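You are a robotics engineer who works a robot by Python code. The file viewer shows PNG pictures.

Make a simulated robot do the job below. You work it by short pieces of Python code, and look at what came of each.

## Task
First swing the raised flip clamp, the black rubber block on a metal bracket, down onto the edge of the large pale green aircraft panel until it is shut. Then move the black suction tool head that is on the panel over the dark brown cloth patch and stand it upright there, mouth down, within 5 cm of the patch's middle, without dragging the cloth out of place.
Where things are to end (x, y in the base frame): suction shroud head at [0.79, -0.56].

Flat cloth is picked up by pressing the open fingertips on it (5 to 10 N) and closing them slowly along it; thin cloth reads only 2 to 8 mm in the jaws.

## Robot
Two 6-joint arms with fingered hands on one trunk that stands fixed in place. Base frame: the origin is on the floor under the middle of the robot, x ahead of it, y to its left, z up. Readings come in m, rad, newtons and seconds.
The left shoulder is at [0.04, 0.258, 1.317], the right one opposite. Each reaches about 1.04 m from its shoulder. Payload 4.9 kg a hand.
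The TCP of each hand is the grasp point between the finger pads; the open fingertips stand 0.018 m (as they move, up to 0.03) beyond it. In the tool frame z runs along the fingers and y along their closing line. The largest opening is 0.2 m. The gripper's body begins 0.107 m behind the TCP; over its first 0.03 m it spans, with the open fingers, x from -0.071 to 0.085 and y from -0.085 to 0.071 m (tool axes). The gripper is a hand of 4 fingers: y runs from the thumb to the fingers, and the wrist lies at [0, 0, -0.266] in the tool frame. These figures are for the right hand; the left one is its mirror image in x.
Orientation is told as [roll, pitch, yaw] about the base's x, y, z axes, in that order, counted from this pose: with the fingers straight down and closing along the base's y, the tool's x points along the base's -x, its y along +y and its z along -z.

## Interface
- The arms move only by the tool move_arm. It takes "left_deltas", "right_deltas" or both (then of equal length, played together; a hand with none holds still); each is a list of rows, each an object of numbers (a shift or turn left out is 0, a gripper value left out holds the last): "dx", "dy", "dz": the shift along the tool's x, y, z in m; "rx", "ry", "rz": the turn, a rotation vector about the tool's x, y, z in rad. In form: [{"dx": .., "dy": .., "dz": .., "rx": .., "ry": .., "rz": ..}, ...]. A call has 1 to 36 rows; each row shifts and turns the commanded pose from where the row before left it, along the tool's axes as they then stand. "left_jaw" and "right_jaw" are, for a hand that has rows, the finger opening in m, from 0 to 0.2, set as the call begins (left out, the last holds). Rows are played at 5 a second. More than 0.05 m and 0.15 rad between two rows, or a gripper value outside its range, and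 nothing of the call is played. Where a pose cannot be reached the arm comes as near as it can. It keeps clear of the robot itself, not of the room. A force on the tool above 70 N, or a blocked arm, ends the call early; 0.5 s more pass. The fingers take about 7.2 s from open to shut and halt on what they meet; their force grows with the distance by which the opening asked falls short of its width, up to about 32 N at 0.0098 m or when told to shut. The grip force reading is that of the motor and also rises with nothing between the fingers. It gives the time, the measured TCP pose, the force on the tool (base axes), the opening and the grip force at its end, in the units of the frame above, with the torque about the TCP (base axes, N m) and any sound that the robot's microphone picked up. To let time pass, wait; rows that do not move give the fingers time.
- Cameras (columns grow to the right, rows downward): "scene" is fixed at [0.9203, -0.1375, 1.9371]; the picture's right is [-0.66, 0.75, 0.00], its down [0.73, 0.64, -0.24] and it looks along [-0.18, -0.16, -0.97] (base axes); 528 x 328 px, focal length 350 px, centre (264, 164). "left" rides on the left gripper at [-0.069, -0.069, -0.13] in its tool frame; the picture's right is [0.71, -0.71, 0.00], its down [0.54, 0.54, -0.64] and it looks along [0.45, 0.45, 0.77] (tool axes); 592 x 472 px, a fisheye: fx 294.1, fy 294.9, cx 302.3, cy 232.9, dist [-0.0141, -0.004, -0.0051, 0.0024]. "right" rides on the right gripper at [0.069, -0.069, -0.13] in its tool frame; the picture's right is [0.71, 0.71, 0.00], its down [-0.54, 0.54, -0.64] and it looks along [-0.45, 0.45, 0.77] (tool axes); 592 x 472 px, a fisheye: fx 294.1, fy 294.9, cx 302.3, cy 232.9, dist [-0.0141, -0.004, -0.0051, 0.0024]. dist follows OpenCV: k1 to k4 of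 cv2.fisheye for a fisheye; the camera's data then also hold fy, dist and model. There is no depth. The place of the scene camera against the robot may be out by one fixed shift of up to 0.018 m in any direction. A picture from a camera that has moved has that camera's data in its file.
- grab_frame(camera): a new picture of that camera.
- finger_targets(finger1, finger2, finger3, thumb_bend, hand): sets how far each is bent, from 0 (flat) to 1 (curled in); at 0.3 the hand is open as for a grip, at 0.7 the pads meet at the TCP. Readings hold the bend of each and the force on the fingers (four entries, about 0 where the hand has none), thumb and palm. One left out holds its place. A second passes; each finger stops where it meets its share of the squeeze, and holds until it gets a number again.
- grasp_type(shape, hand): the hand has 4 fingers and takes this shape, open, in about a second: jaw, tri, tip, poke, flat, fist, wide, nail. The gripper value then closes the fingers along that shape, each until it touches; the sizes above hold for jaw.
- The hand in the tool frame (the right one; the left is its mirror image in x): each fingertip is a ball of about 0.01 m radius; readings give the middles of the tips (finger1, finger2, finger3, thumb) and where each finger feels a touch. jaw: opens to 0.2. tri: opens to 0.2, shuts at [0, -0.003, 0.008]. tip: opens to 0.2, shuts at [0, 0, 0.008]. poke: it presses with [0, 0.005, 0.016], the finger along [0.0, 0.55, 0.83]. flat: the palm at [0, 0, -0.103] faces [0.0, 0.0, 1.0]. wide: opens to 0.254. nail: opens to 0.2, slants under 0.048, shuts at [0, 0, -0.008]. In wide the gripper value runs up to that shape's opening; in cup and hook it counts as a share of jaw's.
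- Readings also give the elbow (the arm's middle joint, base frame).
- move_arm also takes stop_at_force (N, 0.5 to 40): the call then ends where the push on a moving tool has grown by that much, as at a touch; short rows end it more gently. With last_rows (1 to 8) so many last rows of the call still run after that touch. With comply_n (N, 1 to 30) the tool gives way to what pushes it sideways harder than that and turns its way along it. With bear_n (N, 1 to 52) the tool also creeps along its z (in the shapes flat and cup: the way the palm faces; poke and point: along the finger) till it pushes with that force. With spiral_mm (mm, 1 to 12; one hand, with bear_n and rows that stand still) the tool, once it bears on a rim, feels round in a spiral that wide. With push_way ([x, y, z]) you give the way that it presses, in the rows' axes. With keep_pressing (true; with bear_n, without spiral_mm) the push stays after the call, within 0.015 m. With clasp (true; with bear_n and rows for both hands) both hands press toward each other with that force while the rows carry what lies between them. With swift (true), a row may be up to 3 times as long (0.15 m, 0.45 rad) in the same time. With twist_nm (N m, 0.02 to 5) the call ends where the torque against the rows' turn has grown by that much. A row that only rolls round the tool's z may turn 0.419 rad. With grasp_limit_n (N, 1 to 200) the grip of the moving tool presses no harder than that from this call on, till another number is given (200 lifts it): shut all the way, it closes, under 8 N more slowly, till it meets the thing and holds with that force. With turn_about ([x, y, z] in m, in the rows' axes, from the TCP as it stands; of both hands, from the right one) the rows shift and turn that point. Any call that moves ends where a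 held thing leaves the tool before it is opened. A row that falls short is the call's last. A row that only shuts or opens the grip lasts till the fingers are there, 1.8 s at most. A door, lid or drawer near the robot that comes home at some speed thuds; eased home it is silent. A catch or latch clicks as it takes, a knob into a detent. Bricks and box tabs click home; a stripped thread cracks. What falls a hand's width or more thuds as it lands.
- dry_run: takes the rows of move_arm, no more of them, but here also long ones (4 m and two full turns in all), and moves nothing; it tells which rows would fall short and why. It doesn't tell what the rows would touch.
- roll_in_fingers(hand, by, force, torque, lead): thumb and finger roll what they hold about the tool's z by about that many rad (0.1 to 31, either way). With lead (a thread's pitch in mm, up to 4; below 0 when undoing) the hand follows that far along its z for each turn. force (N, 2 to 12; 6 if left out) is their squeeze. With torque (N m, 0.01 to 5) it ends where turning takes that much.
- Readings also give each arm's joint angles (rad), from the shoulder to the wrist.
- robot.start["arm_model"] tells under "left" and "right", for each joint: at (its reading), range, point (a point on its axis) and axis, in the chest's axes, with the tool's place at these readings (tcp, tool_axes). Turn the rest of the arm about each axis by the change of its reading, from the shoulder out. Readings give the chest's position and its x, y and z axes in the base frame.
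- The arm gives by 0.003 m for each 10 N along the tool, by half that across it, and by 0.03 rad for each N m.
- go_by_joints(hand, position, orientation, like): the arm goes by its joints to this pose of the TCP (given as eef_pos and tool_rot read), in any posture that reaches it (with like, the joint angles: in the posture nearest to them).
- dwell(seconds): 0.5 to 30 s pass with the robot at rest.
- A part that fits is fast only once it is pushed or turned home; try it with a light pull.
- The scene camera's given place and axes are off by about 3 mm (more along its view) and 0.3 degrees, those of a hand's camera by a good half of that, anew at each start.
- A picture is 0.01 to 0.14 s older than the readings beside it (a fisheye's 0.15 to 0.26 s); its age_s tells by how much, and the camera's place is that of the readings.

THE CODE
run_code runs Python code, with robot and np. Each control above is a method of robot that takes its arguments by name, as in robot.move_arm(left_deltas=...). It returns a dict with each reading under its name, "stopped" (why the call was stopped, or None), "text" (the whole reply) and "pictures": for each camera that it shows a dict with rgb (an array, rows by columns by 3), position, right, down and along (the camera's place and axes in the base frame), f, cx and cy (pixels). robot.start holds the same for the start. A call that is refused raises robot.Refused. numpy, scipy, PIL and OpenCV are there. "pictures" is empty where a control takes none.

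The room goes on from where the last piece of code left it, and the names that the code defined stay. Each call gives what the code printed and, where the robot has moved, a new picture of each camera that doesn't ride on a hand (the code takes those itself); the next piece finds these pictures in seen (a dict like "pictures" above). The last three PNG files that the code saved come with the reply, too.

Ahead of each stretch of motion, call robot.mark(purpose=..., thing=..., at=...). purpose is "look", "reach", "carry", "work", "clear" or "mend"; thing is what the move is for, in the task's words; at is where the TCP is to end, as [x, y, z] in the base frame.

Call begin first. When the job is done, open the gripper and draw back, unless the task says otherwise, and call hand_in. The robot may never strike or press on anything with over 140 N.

Request:
begin()

```text
The code runs in /workdir/runs/start0.
time: 0.0
left_eef_pos: [0.7346, 0.2585, 0.8927]
left_tool_rot: [0.0, 0.0, 0.0]
left_ft_force: [0.5, -0.1, -0.2]
left_moment: [-0.01, 0.02, -0.01]
left_opening: 0.1998
left_gripper_force: 0.1
left_shape: jaw
left_bend: [0.3, 0.3, 0.3, 0.3]
left_finger forces: [0.1, 0.1, 0.0, 0.0, 0.1, 0.0]
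left_fingertips: [[-0.1098, -0.0003, 0.0081], [0.0002, 0.1104, 0.0077], [0.1104, 0.0004, 0.0077], [-0.0002, -0.1093, 0.0075]]
left_joint angles: [0.85, 0.0, 0.0, 0.963, 0.831, -2.283, 2.402]
left_elbow: [0.3425, 0.2588, 1.0948]
right_eef_pos: [0.4573, -0.5208, 1.0568]
right_tool_rot: [0.001, 0.0, -0.423]
right_ft_force: [-0.3, 1.0, -0.1]
right_moment: [-0.02, 0.0, 0.0]
right_opening: 0.1998
right_gripper_force: 0.1
right_shape: jaw
right_bend: [0.3, 0.3, 0.3, 0.3]
right_finger forces: [0.0, 0.0, 0.0, 0.0, 0.0, 0.0]
right_fingertips: [[0.1088, -0.0002, 0.0089], [-0.0001, 0.1091, 0.0079], [-0.1096, -0.0008, 0.0076], [0.0006, -0.1106, 0.0074]]
right_joint angles: [-0.059, 1.684, 0.0, 1.929, -2.037, 1.78, 1.798]
right_elbow: [0.0739, -0.6289, 1.3582]
chest position: [-0.0003, 0.0002, 1.3168]
chest axes: [[1.0, 0.0, 0.0], [0.0, 1.0, 0.0], [0.0, 0.0, 1.0]]
at 0 s; pictures: scene
```

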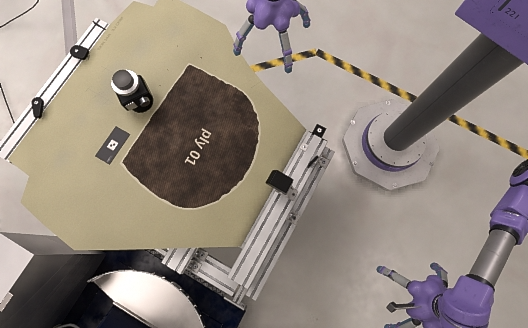

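```python
from PIL import Image
import cv2
print(robot.start.keys())
print(robot.start['arm_model'])
P={}
for c in ['scene','left','right']:
    r=robot.grab_frame(camera=c)
    p=r['pictures'][c]; P[c]=p
    print(c,{k:v for k,v in p.items() if k!='rgb'})
    im=Image.fromarray(p['rgb'])
    im.resize((im.width*(3 if c=='scene' else 2),im.height*(3 if c=='scene' else 2)),Image.LANCZOS).save(f'{c}0.png')
```

```text
dict_keys(['stopped', 'text', 'time', 'left_eef_pos', 'left_tool_rot', 'left_ft_force', 'left_moment', 'left_opening', 'left_gripper_force', 'left_shape', 'left_bend', 'left_finger forces', 'left_fingertips', 'left_joint angles', 'left_elbow', 'right_eef_pos', 'right_tool_rot', 'right_ft_force', 'right_moment', 'right_opening', 'right_gripper_force', 'right_shape', 'right_bend', 'right_finger forces', 'right_fingertips', 'right_joint angles', 'right_elbow', 'chest position', 'chest axes', 'pictures', 'arm_model'])
{'left': {'at': [0.85032, 0.00017, 0.0, 0.96342, 0.83043, -2.28376, 2.40122], 'range': [[-1.15192, 2.96706], [-0.40143, 2.56563], [0.0, 0.0], [0.03491, 2.51327], [-2.86234, 2.86234], [-2.86234, 2.86234], [-3.00197, 3.00197]], 'point': [[0.04, 0.1817, 0.0], [0.04, 0.2581, 0.0], [0.1241, 0.2581, -0.0739], [0.342, 0.2582, -0.2216], [0.4735, 0.2582, -0.2227], [0.7361, 0.2583, -0.1576], [0.7361, 0.2583, -0.2126]], 'axis': [[0.0, -1.0, 0.0], [0.6597, 0.0, 0.7515], [0.0, 0.0, 0.0], [0.0002, -1.0, -0.0002], [-0.9706, -0.0001, -0.2406], [-0.6392, -0.5844, 0.5], [-0.0003, 0.0001, 1.0]], 'slides': [False, False, False, False, False, False, False], 'tcp': [0.7362, 0.2582, -0.4234], 'tool_axes': [[-1.0, -0.0004, -0.0003], [-0.0004, 1.0, -0.0001], [0.0003, -0.0001, -1.0]]}, 'right': {'at': [-0.05847, 1.68477, 0.0, 1.92929, -2.0375, 1.77971, 1.79717], 'range': [[-1.15192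, 2.96706], [-0.40143, 2.56563], [0.0, 0.0], [0.03491, 2.51327], [-2.86234, 2.86234], [-2.86234, 2.86234], [-3.00197, 3.00197]], 'point': [[0.04, -0.1817, 0.0], [0.04, -0.2581, 0.0], [0.0407, -0.3693, 0.0127], [0.0752, -0.6289, 0.0405], [0.2056, -0.6149, 0.0312], [0.4578, -0.5206, 0.0056], [0.4578, -0.5206, -0.0494]], 'axis': [[0.0, -1.0, 0.0], [-0.9983, 0.0, 0.0585], [0.0, 0.0, 0.0], [0.0581, 0.1138, 0.9918], [0.9325, 0.3486, -0.0946], [0.168, 0.8495, -0.5001], [0.0, 0.0, -1.0]], 'slides': [False, False, False, False, False, False, False], 'tcp': [0.4578, -0.5206, -0.2601], 'tool_axes': [[-0.9124, 0.4093, 0.0], [0.4093, 0.9124, 0.0], [0.0, 0.0, -1.0]]}}
scene {'position': array([ 0.9203, -0.1375,  1.9371]), 'right': array([-0.6599,  0.7513,  0.    ]), 'down': array([ 0.7295,  0.6408, -0.2393]), 'along': array([-0.1798, -0.1579, -0.9709]), 'f': 350.5, 'cx': 264.0, 'cy': 164.0, 'age_s': 0.119}
left {'position': array([0.8045, 0.19  , 1.0241]), 'right': array([-7.071e-01, -7.071e-01, -7.000e-04]), 'down': array([-0.5422,  0.5418,  0.6422]), 'along': array([-0.4538,  0.4545, -0.7665]), 'f': 294.1, 'cx': 302.3, 'cy': 232.9, 'fy': 294.9, 'dist': array([-0.0141, -0.004 , -0.0051,  0.0024]), 'model': 'fisheye', 'age_s': 0.197}
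right {'position': array([ 0.3675, -0.5565,  1.1879]), 'right': array([-3.559e-01,  9.345e-01,  7.000e-04]), 'down': array([0.7167, 0.2724, 0.6419]), 'along': array([ 0.5997,  0.2289, -0.7668]), 'f': 294.1, 'cx': 302.3, 'cy': 232.9, 'fy': 294.9, 'dist': array([-0.0141, -0.004 , -0.0051,  0.0024]), 'model': 'fisheye', 'age_s': 0.196}
at 0 s; pictures: scene0.png, left0.png, right0.png
```

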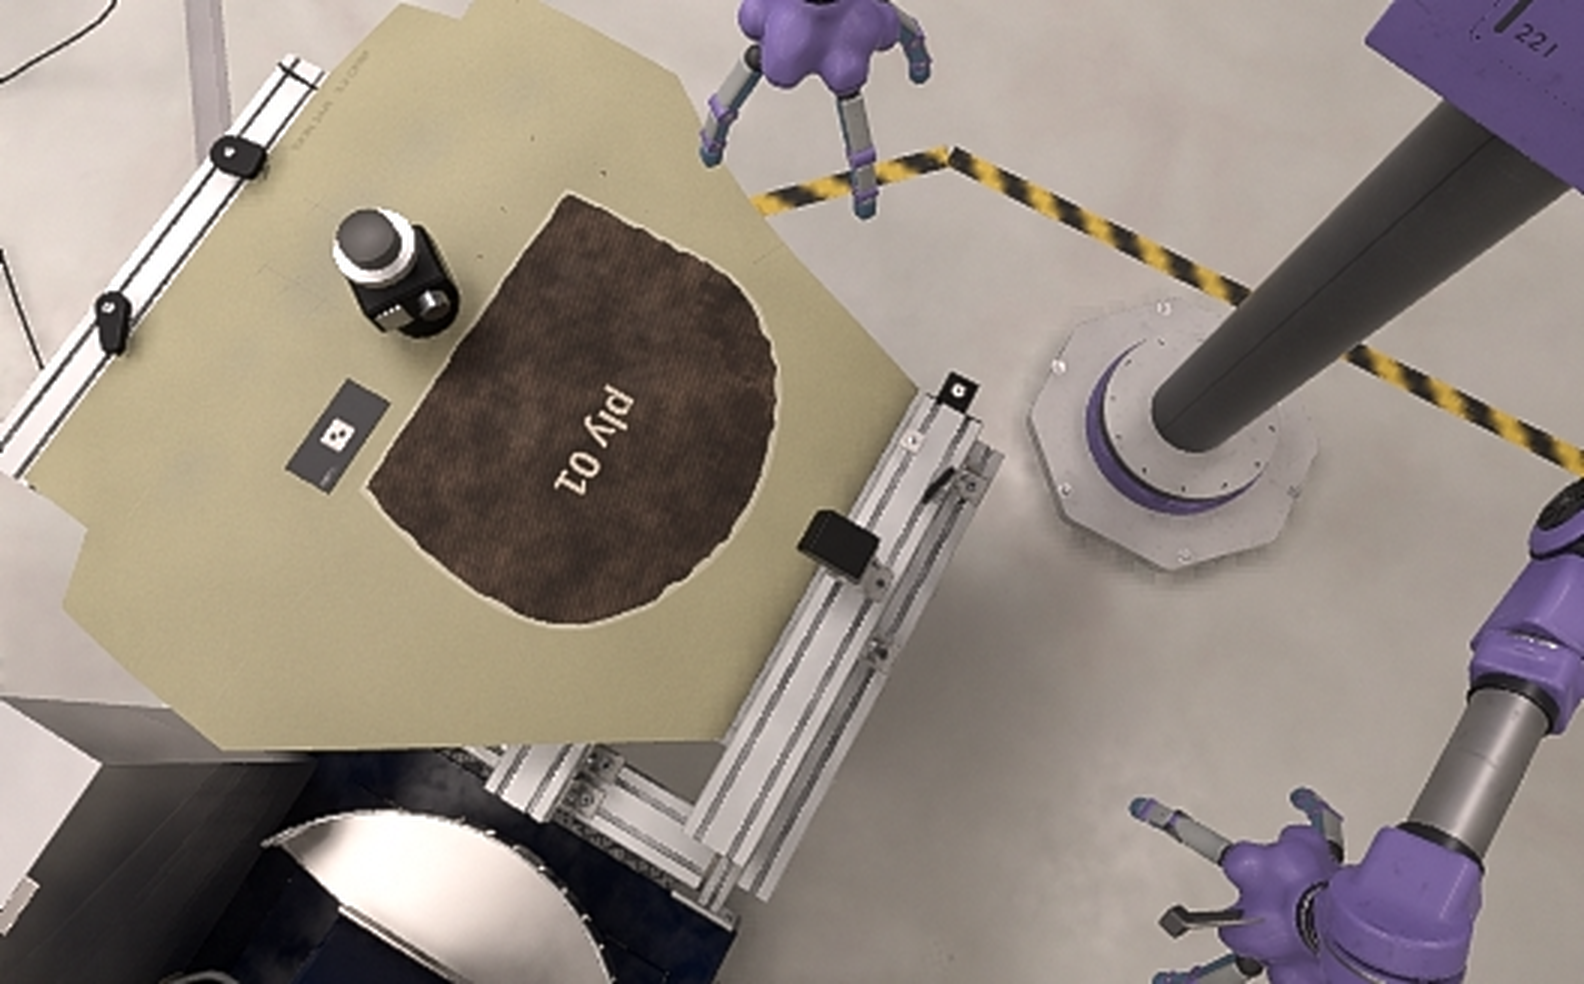

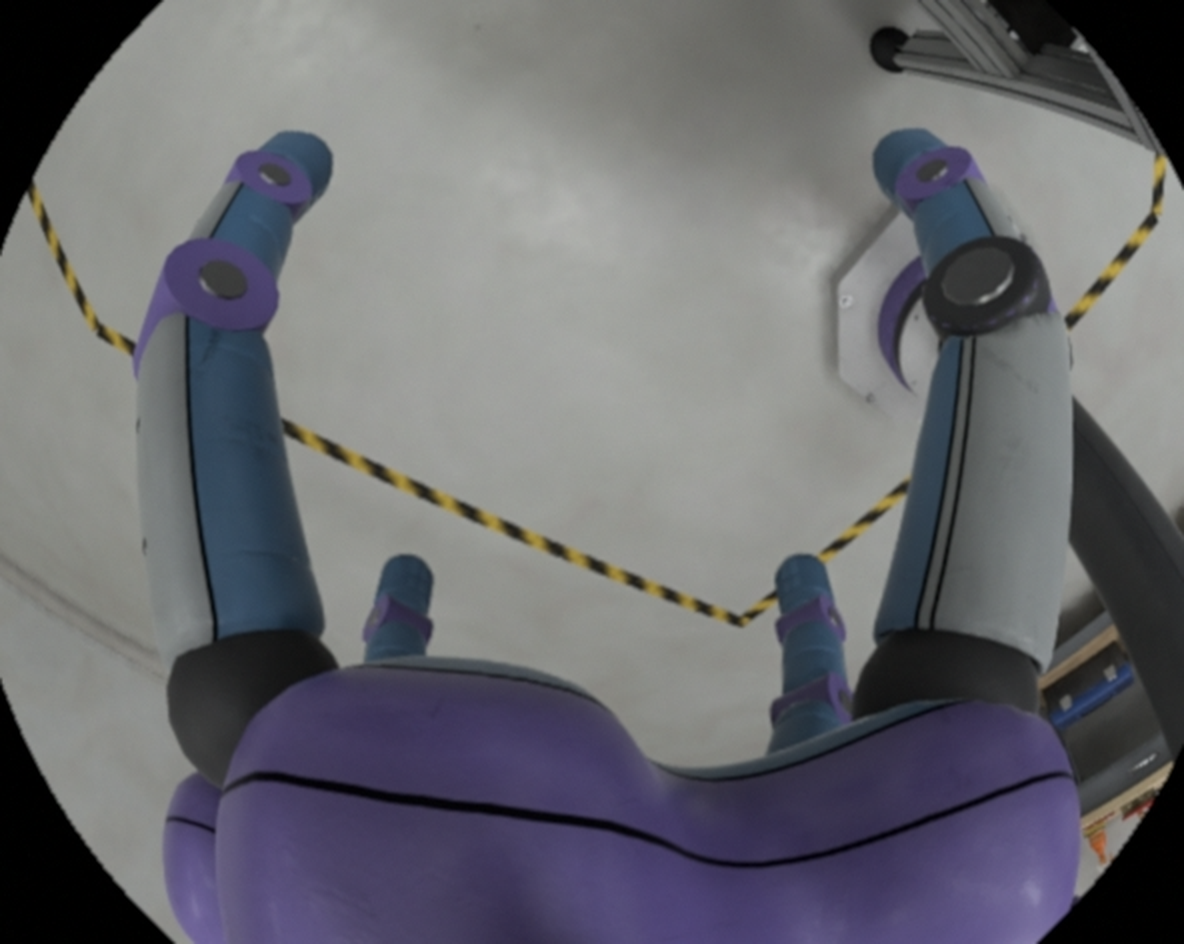

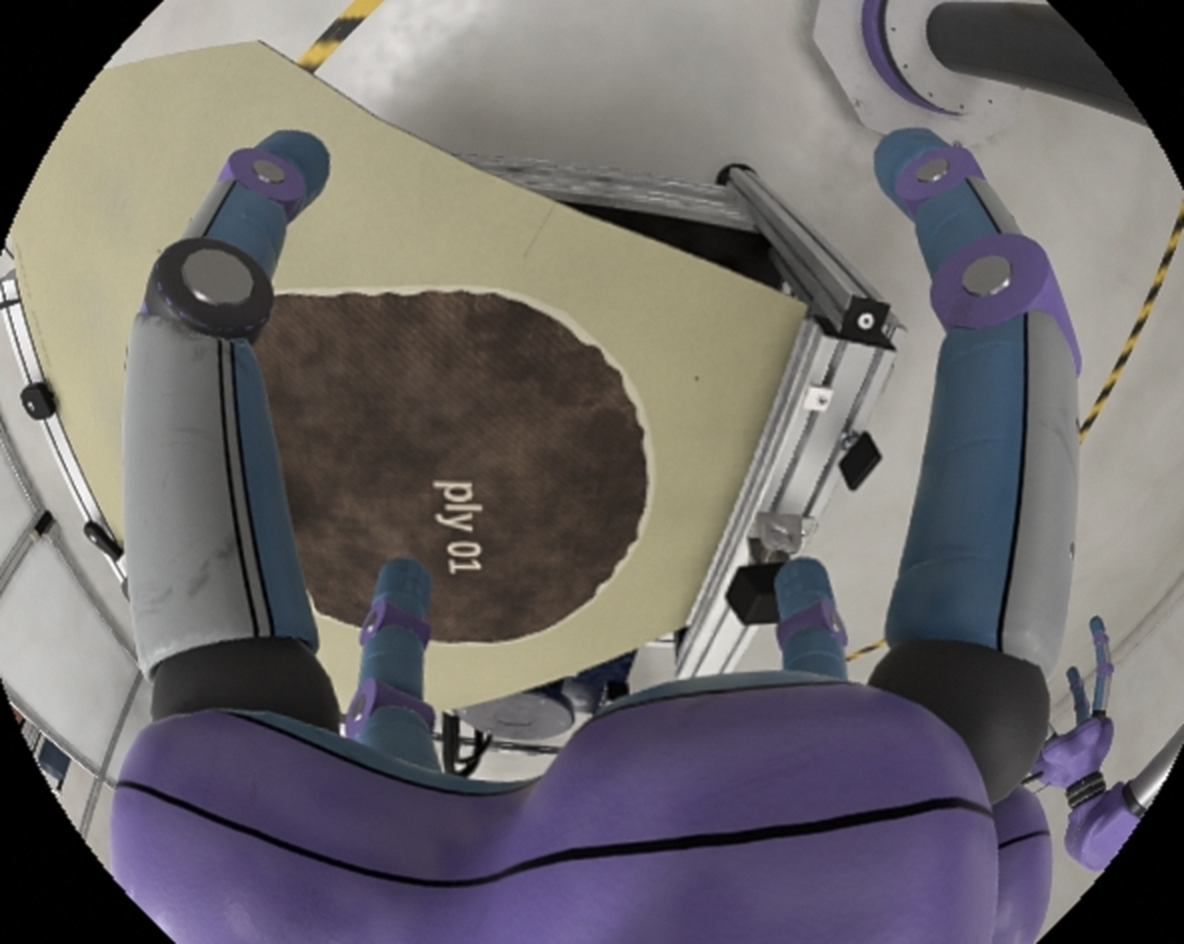

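```python
def avg(c,n=8):
    ps=[robot.grab_frame(camera=c)['pictures'][c] for i in range(n)]
    p=dict(ps[-1]); p['rgb']=np.mean([q['rgb'].astype(float) for q in ps],0).round().astype(np.uint8); return p
def crop(p,box,s,name,gam=1.0,grid=True):
    from PIL import ImageDraw
    a=(255*(p['rgb']/255.)**gam).astype(np.uint8)
    im=Image.fromarray(a).crop(box); im=im.resize((im.width*s,im.height*s),Image.BICUBIC)
    d=ImageDraw.Draw(im)
    if grid:
      for x in range((box[0]//10+1)*10,box[2],10):
        X=(x-box[0]+.5)*s; d.line([X,0,X,8],fill='red'); d.text((X+2,8),str(x),fill='red')
      for y in range((box[1]//10+1)*10,box[3],10):
        Y=(y-box[1]+.5)*s; d.line([0,Y,8,Y],fill='red'); d.text((10,Y-5),str(y),fill='red')
    im.save(name); return im
def ray(p,u,v):
    if p.get('model')=='fisheye':
        K=np.array([[p['f'],0,p['cx']],[0,p['fy'],p['cy']],[0,0,1.]])
        x,y=(u-p['cx'])/p['f'],(v-p['cy'])/p['fy']; td=np.hypot(x,y); t=td;k=p['dist']
        for i in range(20): t=td/(1+k[0]*t**2+k[1]*t**4+k[2]*t**6+k[3]*t**8)
        d=np.sin(t)*(x*p['right']+y*p['down'])/max(td,1e-9)+np.cos(t)*p['along']
    else:
        d=p['along']+(u-p['cx'])/p['f']*p['right']+(v-p['cy'])/p['f']*p['down']
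    return np.array(p['position']),d/np.linalg.norm(d)
def proj(p,X):
    d=np.array(X)-p['position']; x,y,z=d@p['right'],d@p['down'],d@p['along']
    if p.get('model')=='fisheye':
        r=np.hypot(x,y);t=np.arctan2(r,z);k=p['dist'];td=t*(1+k[0]*t**2+k[1]*t**4+k[2]*t**6+k[3]*t**8)
        return np.array([p['cx']+p['f']*td*x/r,p['cy']+p['fy']*td*y/r])
    return np.array([p['cx']+p['f']*x/z,p['cy']+p['f']*y/z])
def tri(*obs):
    A=np.zeros((3,3));b=np.zeros(3);rs=[ray(*o) for o in obs]
    for o,d in rs:
        M=np.eye(3)-np.outer(d,d);A+=M;b+=M@o
    X=np.linalg.solve(A,b)
    return X.round(4),[round(float(np.linalg.norm(np.cross(X-o,d))),4) for o,d in rs]
def onz(p,u,v,z):
    o,d=ray(p,u,v);return (o+d*(z-o[2])/d[2]).round(4)
S0=avg('scene');R0=avg('right')
crop(S0,(250,110,345,235),9,'a.png',0.7)
crop(R0,(340,130,470,350),6,'b.png',0.7)
crop(S0,(90,55,170,170),9,'c.png',0.6)
```

```text
at 0 s; pictures: a.png, b.png, c.png
```

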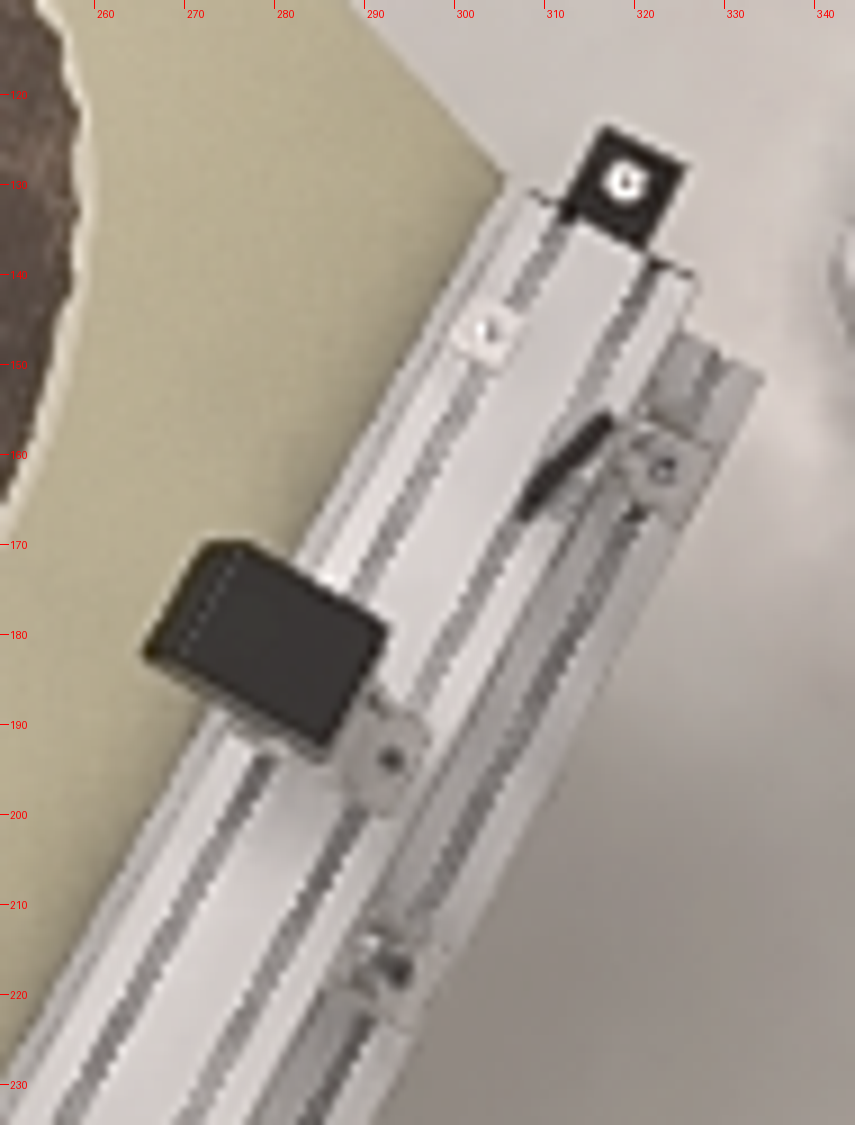

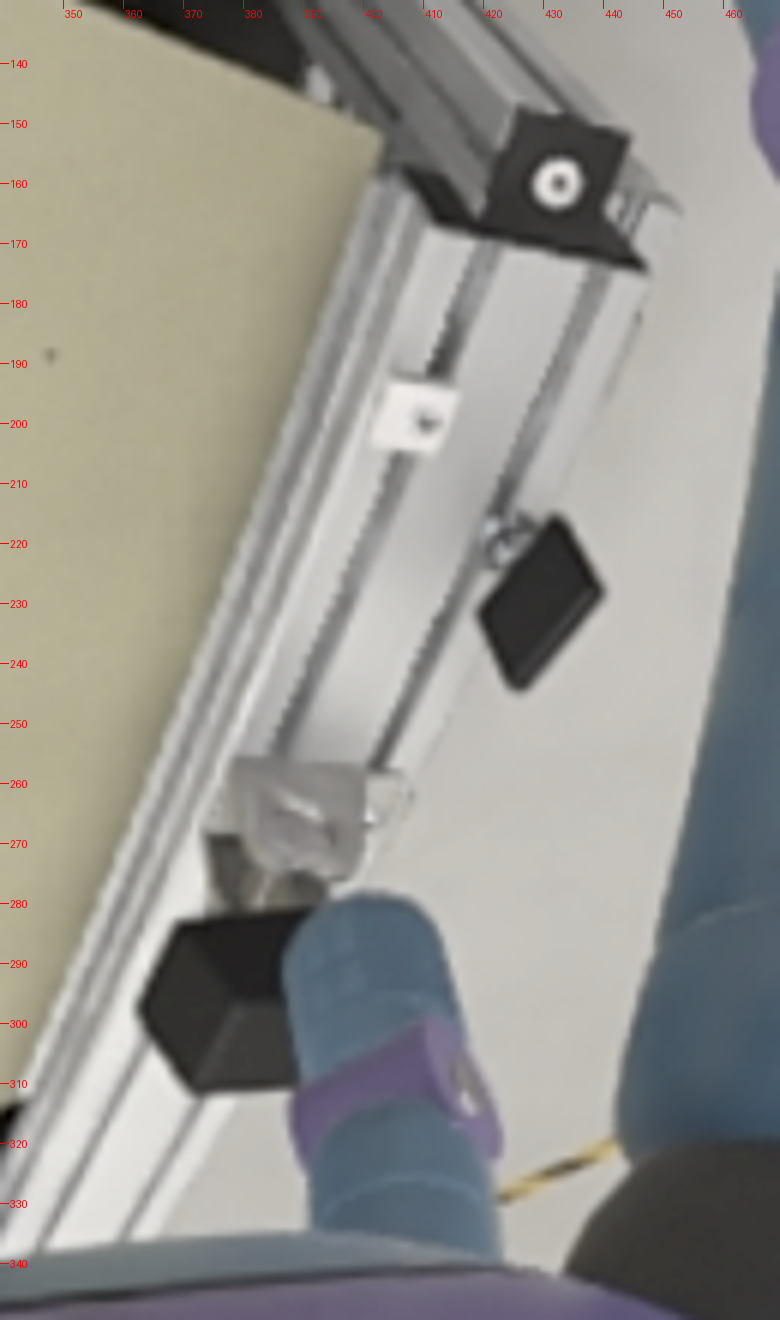

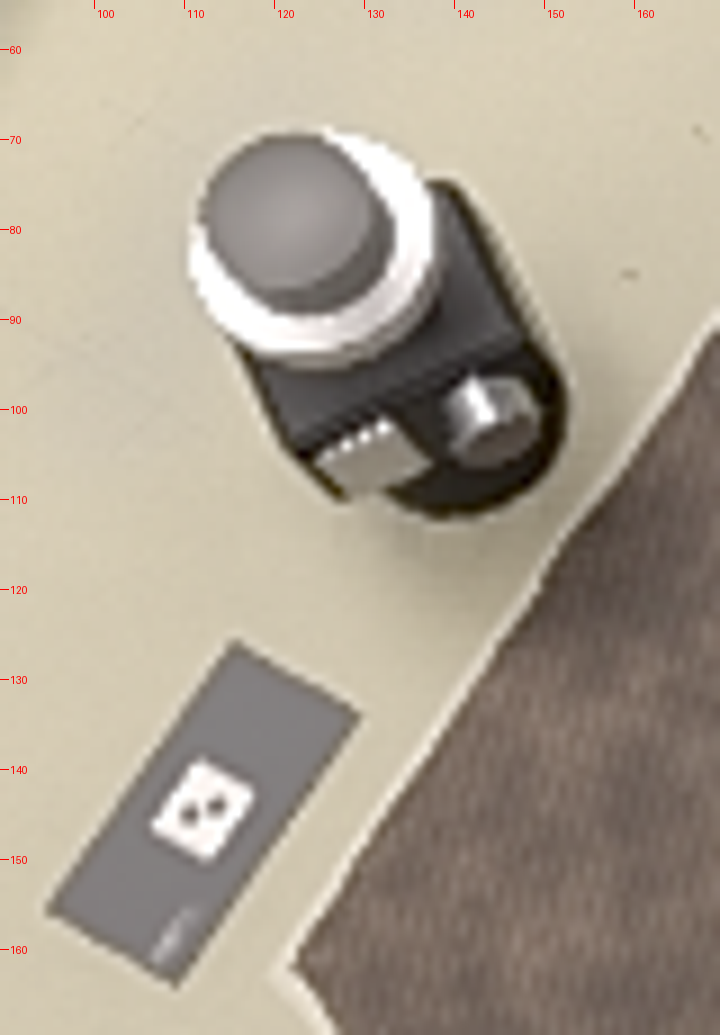

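```python
from scipy.spatial.transform import Rotation as Rot
R00=np.diag([-1.,1,-1])
def rot(rpy): return Rot.from_euler('xyz',rpy).as_matrix()@R00
st=robot.start
for h in ['left','right']:
    Rm=rot(st[h+'_tool_rot'])
    for t in st[h+'_fingertips']:
        X=np.array(st[h+'_eef_pos'])+Rm@np.array(t); print(h,X.round(3),proj(S0,X).round(1))
print('screw',tri((S0,319,129.6),(R0,432.5,160)))
print('sq',tri((S0,304,146.3),(R0,410.5,200)))
print('panel corner',tri((S0,305.7,129),(R0,403.5,151.5)))
print('panel corner2',tri((S0,241.5,246.5),(R0,339,314)))
print('panel corner3',tri((S0,225.5,24.5),(R0,190,58)),tri((S0,225.5,24.5),(R0,130,20)))
print('turn clamp',tri((S0,76.5,50.5),(R0,16,200)))
crop(S0,(220,0,330,85),9,'a.png',0.8)
crop(S0,(365,250,465,328),9,'b.png',0.8)
a=crop(S0,(175,120,220,175),10,'c.png',0.8);b=crop(R0,(205,235,250,290),10,'c.png',0.8)
im=Image.new('RGB',(900,550));im.paste(a,(0,0));im.paste(b,(450,0));im.save('c.png')
```

```text
left [0.844 0.258 0.885] [389.1 326.1]
left [0.734 0.369 0.885] [444.9 322.4]
left [0.624 0.259 0.885] [434.8 264.3]
left [0.735 0.149 0.885] [381.3 268.2]
right [ 0.358 -0.476  1.048] [304.1  21.3]
right [ 0.502 -0.421  1.049] [286.4  66.1]
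right [ 0.557 -0.567  1.049] [234.9  48.6]
right [ 0.411 -0.621  1.049] [254.6   4.4]
screw (array([ 0.4751, -0.268 ,  0.745 ]), [0.0017, 0.0017])
sq (array([ 0.561 , -0.2673,  0.7541]), [0.0012, 0.0012])
panel corner (array([ 0.4934, -0.31  ,  0.7125]), [0.0017, 0.0017])
panel corner2 (array([ 0.9653, -0.2101,  0.7228]), [0.0084, 0.0084])
panel corner3 (array([ 0.4405, -0.6892,  0.8931]), [0.0361, 0.0361]) (array([ 0.404 , -0.7842,  0.803 ]), [0.0044, 0.0044])
turn clamp (array([ 0.8374, -1.1342,  0.7819]), [0.0037, 0.0037])
at 0 s; pictures: a.png, b.png, c.png
```

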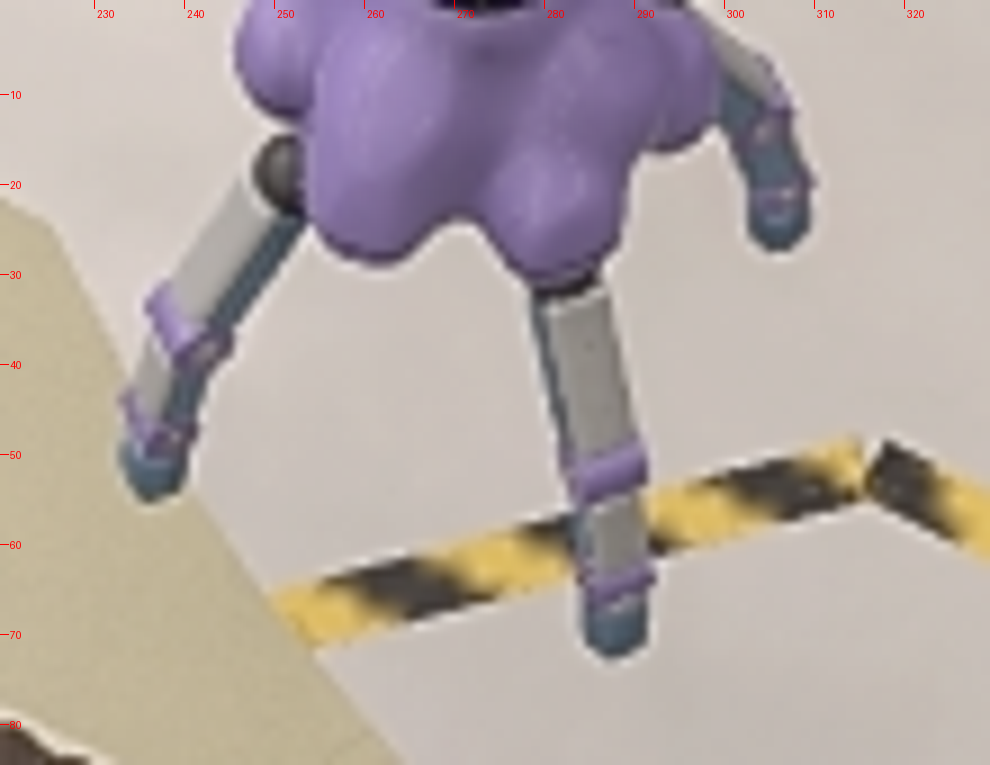

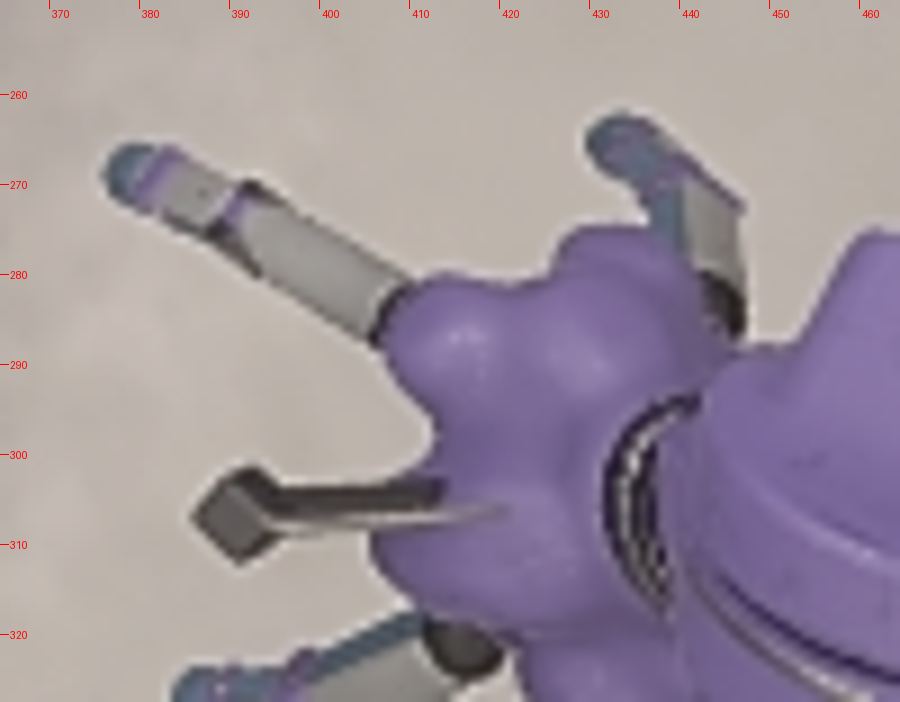

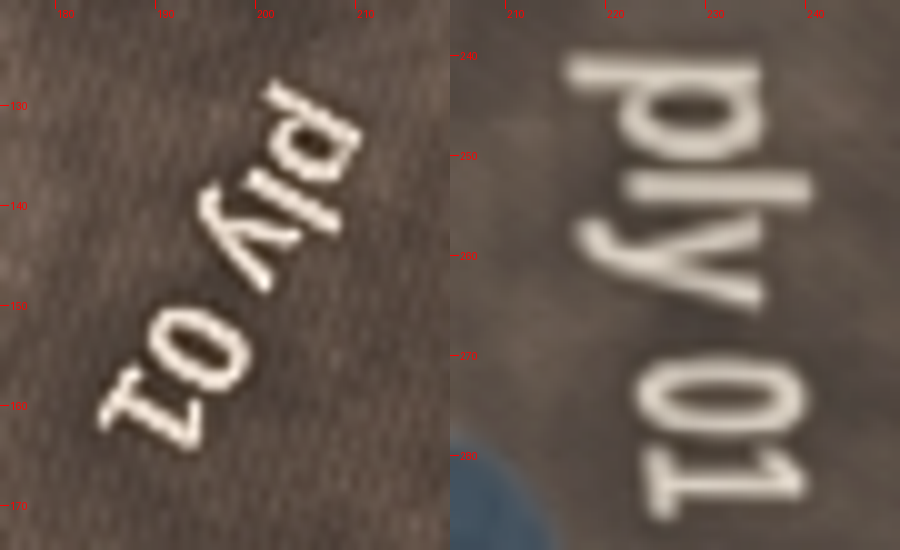

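```python
from scipy.optimize import least_squares
tips={h:[np.array(st[h+'_eef_pos'])+rot(st[h+'_tool_rot'])@np.array(t) for t in st[h+'_fingertips']] for h in ['left','right']}
cal=[(tips['right'][0],(306.0,23.9)),(tips['right'][1],(287.8,68.9)),(tips['right'][2],(236.5,51.6)),(tips['left'][2],(433.0,265.5)),(tips['left'][3],(379.3,269.0)),(tips['left'][0],(387,326.7))]
pairs=[((319,129.6),(432.5,160)),((304,146.3),(410.5,200)),((305.7,129),(403.5,151.5)),((205.7,133.6),(228.7,245.4)),((194.4,154.3),(231.6,274.2))]
def adj(p,x):
    q=dict(p);Rm=Rot.from_rotvec(x[3:]).as_matrix();q['position']=p['position']+x[:3]
    for k in['right','down','along']:q[k]=Rm@p[k]
    return q
def res(x):
    q=adj(S0,x);r=[(proj(q,X)-np.array(uv))/0.5 for X,uv in cal]
    for a,b in pairs:
        o1,d1=ray(q,*a);o2,d2=ray(R0,*b);n=np.cross(d1,d2);n/=np.linalg.norm(n);r.append([(o1-o2)@n/0.0025])
    return np.concatenate(r+[x[:3]/0.011,x[3:]/0.004])
sol=least_squares(res,np.zeros(6));xs=sol.x;print(xs,sol.fun.round(1))
S=adj(S0,xs)
for a,b in pairs: print(tri((S,*a),(R0,*b)))
print('corner3',tri((S,225.5,24.5),(R0,130,20)))
print('block',tri((S,276.3,169.7),(R0,379.5,296.5)),tri((S,268.6,183.5),(R0,372,312)),tri((S,272,169.7),(R0,369,283)),tri((S,265,182),(R0,362,297.5)))
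print('hinge screw',tri((S,293,194),(R0,401,266)))
crop(R0,(355,245,420,320),14,'a.png',0.6)
crop(S,(255,160,305,210),18,'b.png',0.5)
```

```text
[-0.0032235  -0.00144371  0.01393796  0.00042626 -0.00311316  0.00770058] [-0.9  1.1 -0.3 -0.2  0.9 -0.8 -0.   0.5  1.4  0.2  0.5 -0.7 -0.9 -0.3
 -0.5 -0.4 -0.9 -0.3 -0.1  1.3  0.1 -0.8  1.9]
(array([ 0.4739, -0.2727,  0.7515]), [0.0012, 0.0012])
(array([ 0.5594, -0.2712,  0.759 ]), [0.0003, 0.0003])
(array([ 0.4924, -0.3143,  0.7191]), [0.0006, 0.0006])
(array([ 0.7606, -0.5552,  0.7852]), [0.0005, 0.0005])
(array([ 0.8406, -0.5332,  0.7838]), [0.0011, 0.0011])
corner3 (array([ 0.4042, -0.7916,  0.8004]), [0.0007, 0.0007])
block (array([ 0.7093, -0.2749,  0.8671]), [0.0003, 0.0003]) (array([ 0.7582, -0.2629,  0.8669]), [0.0007, 0.0007]) (array([ 0.7128, -0.2896,  0.8355]), [0.0007, 0.0007]) (array([ 0.7582, -0.2795,  0.8343]), [0.0004, 0.0004])
hinge screw (array([ 0.7148, -0.1897,  0.758 ]), [0.0006, 0.0006])
at 0 s; pictures: a.png, b.png
```

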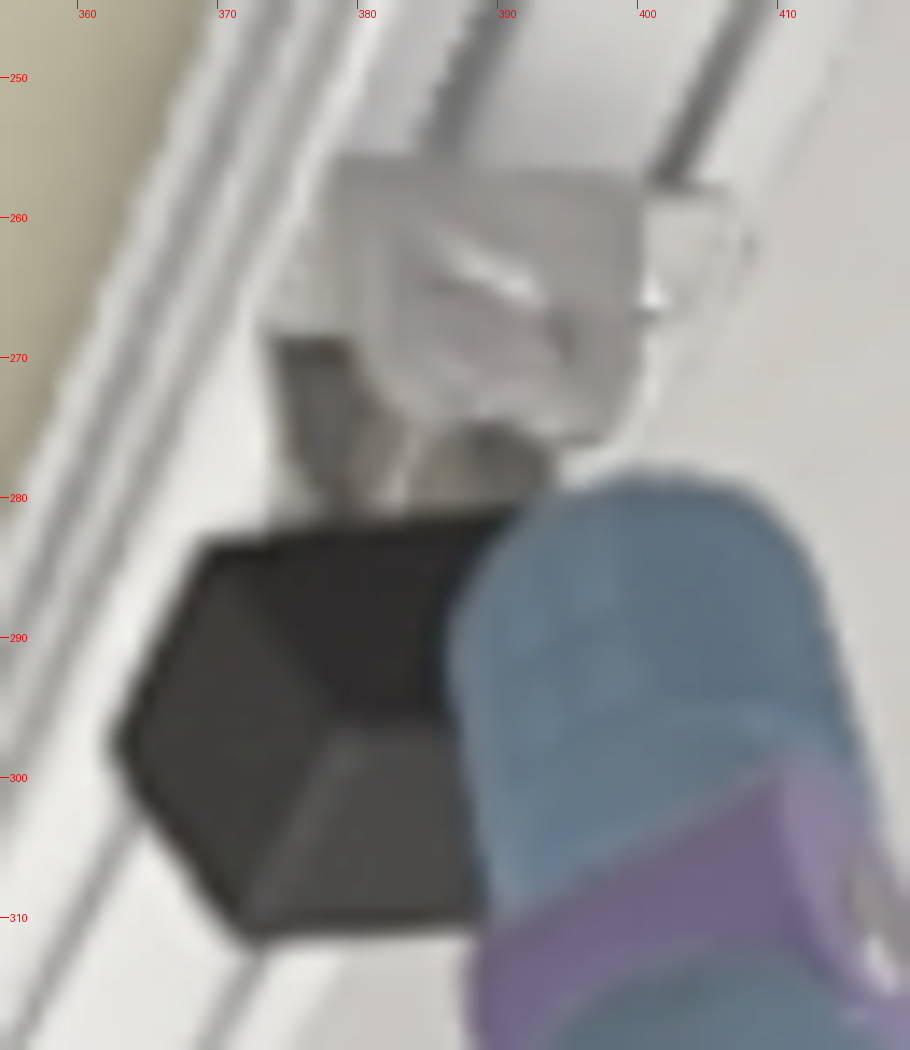

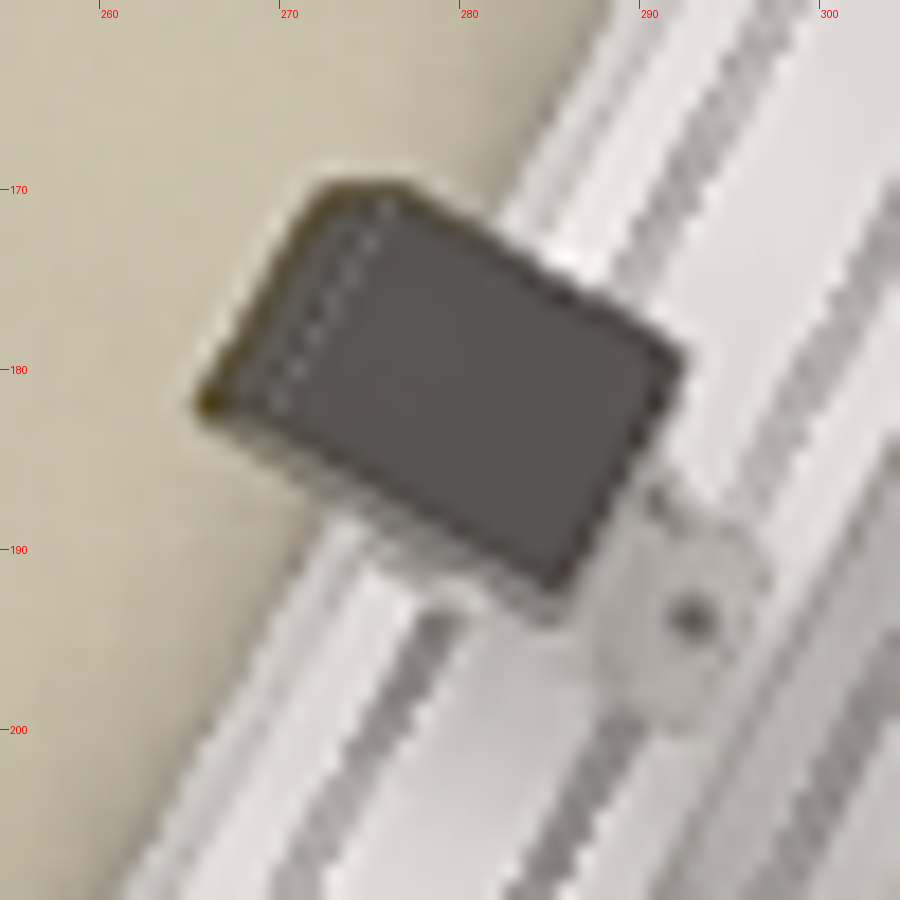

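```python
print('rail slot',onz(S,311.5,134,.755),onz(S,257,233,.755),onz(S,321.5,140,.755),onz(S,271,233,.755))
for z in [.79,.8,.81]: print('head base',onz(S,139,98,z))
for z in [.9,.95,1.0,1.05]: print('head top',onz(S,121.5,78,z),onz(S,124,81.5,z))
print('block rear',onz(S,292.5,179,.842),onz(S,285.5,192.5,.842))
print('target',proj(S,[.79,-.56,.785]))
g=S['rgb'].astype(int);m=((g.sum(2)<390)).astype(np.uint8)
n,l=cv2.connectedComponents(m);mm=(l==l[120,220]).astype(np.uint8)
cs,_=cv2.findContours(mm,cv2.RETR_EXTERNAL,cv2.CHAIN_APPROX_NONE);c=cs[0][:,0]
W=np.array([onz(S,u,v,.783)[:2] for u,v in c],dtype=np.float32);M=cv2.moments(W);print(M['m10']/M['m00'],M['m01']/M['m00'],W.min(0),W.max(0))
import inspect
print([a for a in dir(robot) if not a.startswith('_')])
print(robot.dry_run(right_deltas=[{'dx':-0.1}]))
L0=avg('left');crop(L0,(430,0,592,120),7,'a.png',0.6)
crop(R0,(0,100,200,400),4,'b.png',0.7)
```

```text
rail slot [ 0.505  -0.2811  0.755 ] [ 0.8942 -0.1936  0.755 ] [ 0.4985 -0.24    0.755 ] [ 0.863  -0.1585  0.755 ]
head base [ 0.8234 -0.8242  0.79  ]
head base [ 0.8242 -0.8183  0.8   ]
head base [ 0.825  -0.8124  0.81  ]
head top [ 0.8216 -0.8539  0.9   ] [ 0.8247 -0.8385  0.9   ]
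head top [ 0.8262 -0.8199  0.95  ] [ 0.8291 -0.8052  0.95  ]
head top [ 0.8307 -0.7859  1.    ] [ 0.8335 -0.7719  1.    ]
head top [ 0.8353 -0.7519  1.05  ] [ 0.8379 -0.7387  1.05  ]
block rear [ 0.6927 -0.2186  0.842 ] [ 0.7409 -0.2067  0.842 ]
target [198.72954952 138.67153479]
0.7974581086649934 -0.5879394929052483 [ 0.5587 -0.9102] [ 1.0327 -0.3508]
['Refused', 'start']
{'stopped': None, 'text': 'every row is in reach\nright fingertips at the last pose, as now bent (base frame): [[0.45, -0.517, 1.049], [0.594, -0.462, 1.049], [0.649, -0.606, 1.049], [0.504, -0.662, 1.049]]', 'every row is in reach': '', 'right fingertips at the last pose, as now bent (base frame)': [[0.45, -0.517, 1.049], [0.594, -0.462, 1.049], [0.649, -0.606, 1.049], [0.504, -0.662, 1.049]], 'pictures': {}}
at 0 s; pictures: scene, a.png, b.png
```

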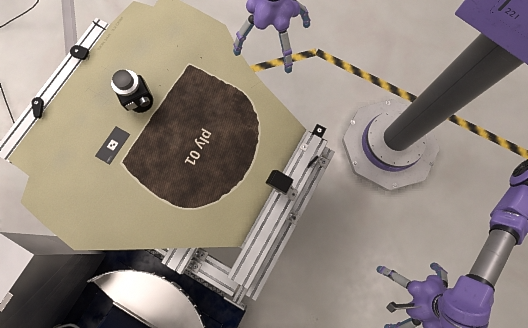

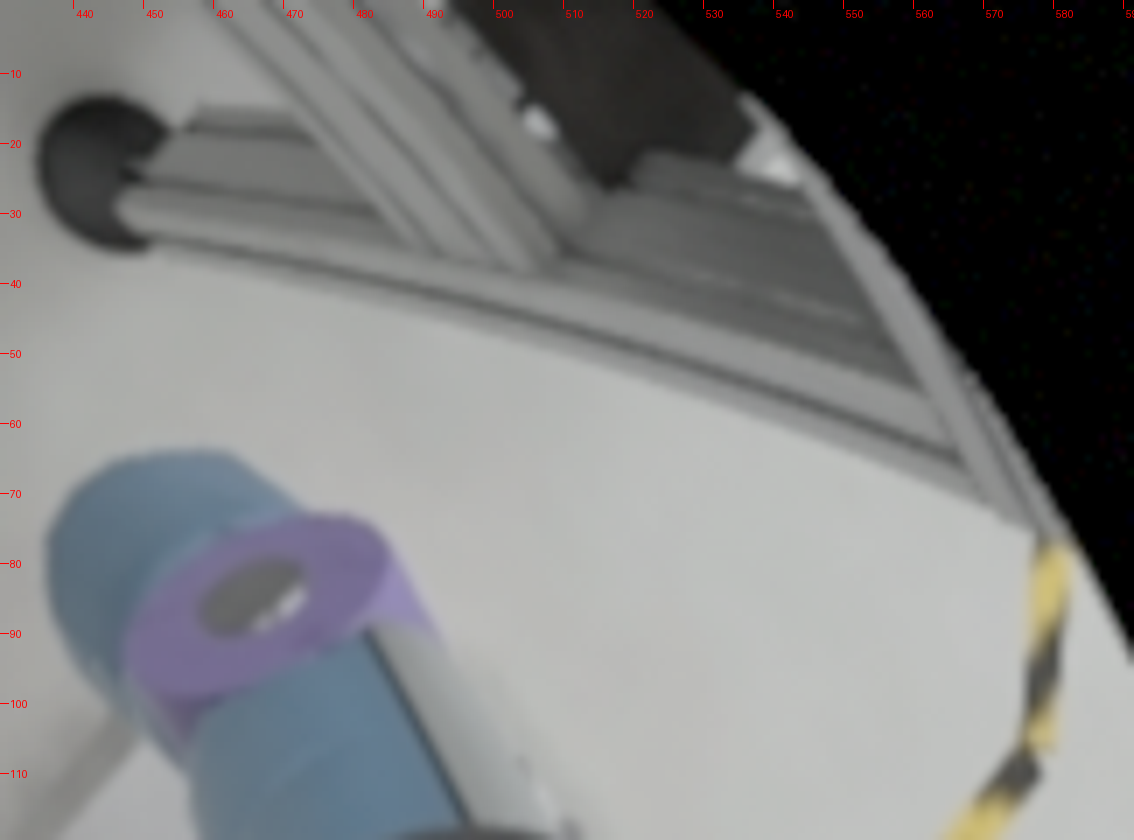

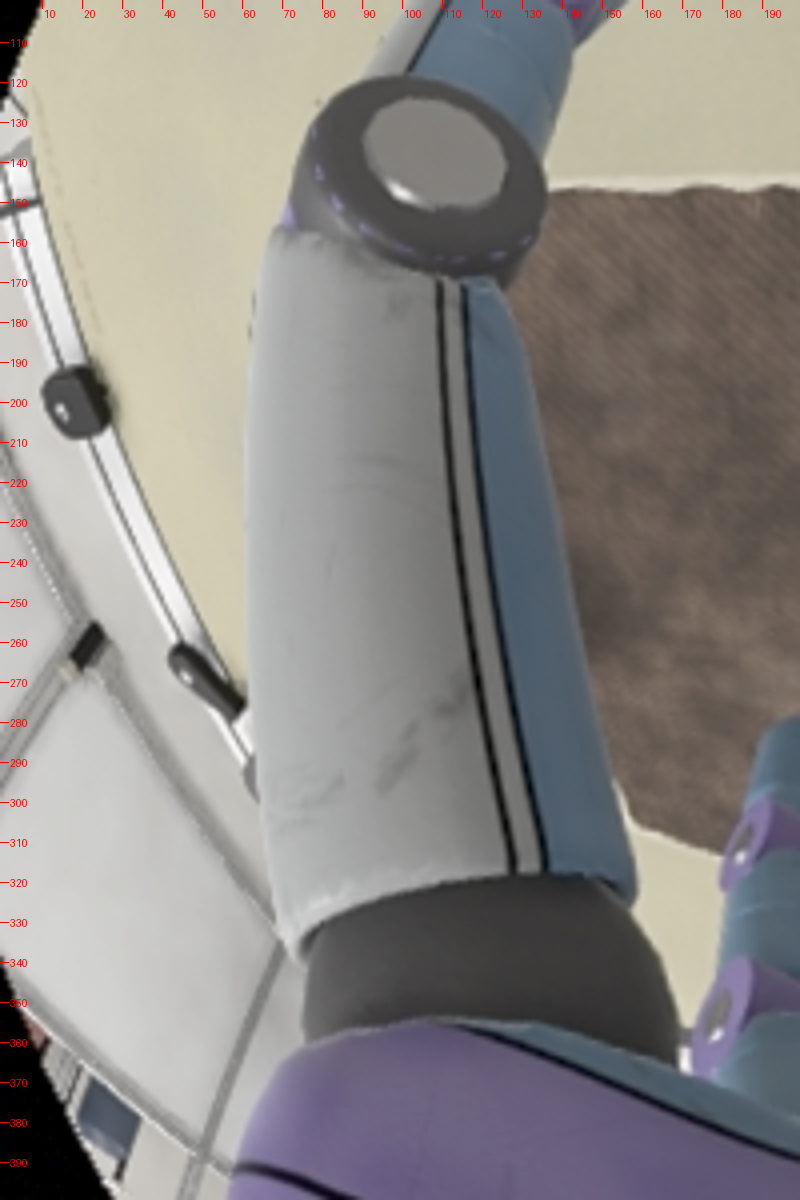

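```python
robot.mark(purpose='reach',thing='flip clamp',at=[0.62,-0.27,0.96])
r=robot.grasp_type(shape='poke',hand='right');print(r['text'])
R1=avg('right')
crop(R1,(0,0,592,472),2,'a.png',0.8,False)
crop(R1,(355,245,420,320),14,'b.png',0.6)
u,v=proj(R1,[.825,-.82,.88]).astype(int);crop(R1,(u-50,v-50,u+50,v+50),10,'c.png',0.6)
```

```text
time: 1.6
left_eef_pos: [0.7346, 0.2584, 0.8927]
left_tool_rot: [0.0, 0.0, 0.0]
left_ft_force: [-0.7, 0.3, 0.3]
left_moment: [-0.01, 0.01, -0.01]
left_opening: 0.1998
left_gripper_force: 0.0
left_shape: jaw
left_bend: [0.3, 0.3, 0.3, 0.3]
left_finger forces: [0.0, 0.1, 0.0, 0.0, 0.1, 0.0]
left_fingertips: [[-0.1098, -0.0003, 0.0081], [0.0002, 0.1104, 0.0077], [0.1104, 0.0004, 0.0077], [-0.0002, -0.1093, 0.0075]]
left_joint angles: [0.85, 0.0, 0.0, 0.963, 0.831, -2.283, 2.402]
left_elbow: [0.3425, 0.2588, 1.0948]
right_eef_pos: [0.4574, -0.5208, 1.0569]
right_tool_rot: [0.001, 0.0, -0.423]
right_ft_force: [-0.6, -0.8, 0.4]
right_moment: [0.01, -0.02, -0.01]
right_opening: 0.0002
right_gripper_force: 0.1
right_shape: poke
right_bend: [0.75, 0.76, 0.75, 0.82]
right_finger forces: [0.0, 0.0, 0.0, 0.0, 0.1, 0.1]
right_fingertips: [[0.0338, 0.0001, -0.0381], [0.0001, 0.0305, -0.0362], [-0.0327, 0.0, -0.0369], [-0.0006, 0.0035, 0.0065]]
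right_joint angles: [-0.058, 1.684, 0.0, 1.929, -2.037, 1.78, 1.798]
right_elbow: [0.0739, -0.6289, 1.3582]
chest position: [-0.0003, 0.0002, 1.3168]
chest axes: [[1.0, 0.0, 0.0], [0.0, 1.0, 0.0], [0.0, 0.0, 1.0]]
at 2 s; pictures: scene, a.png, b.png, c.png
```

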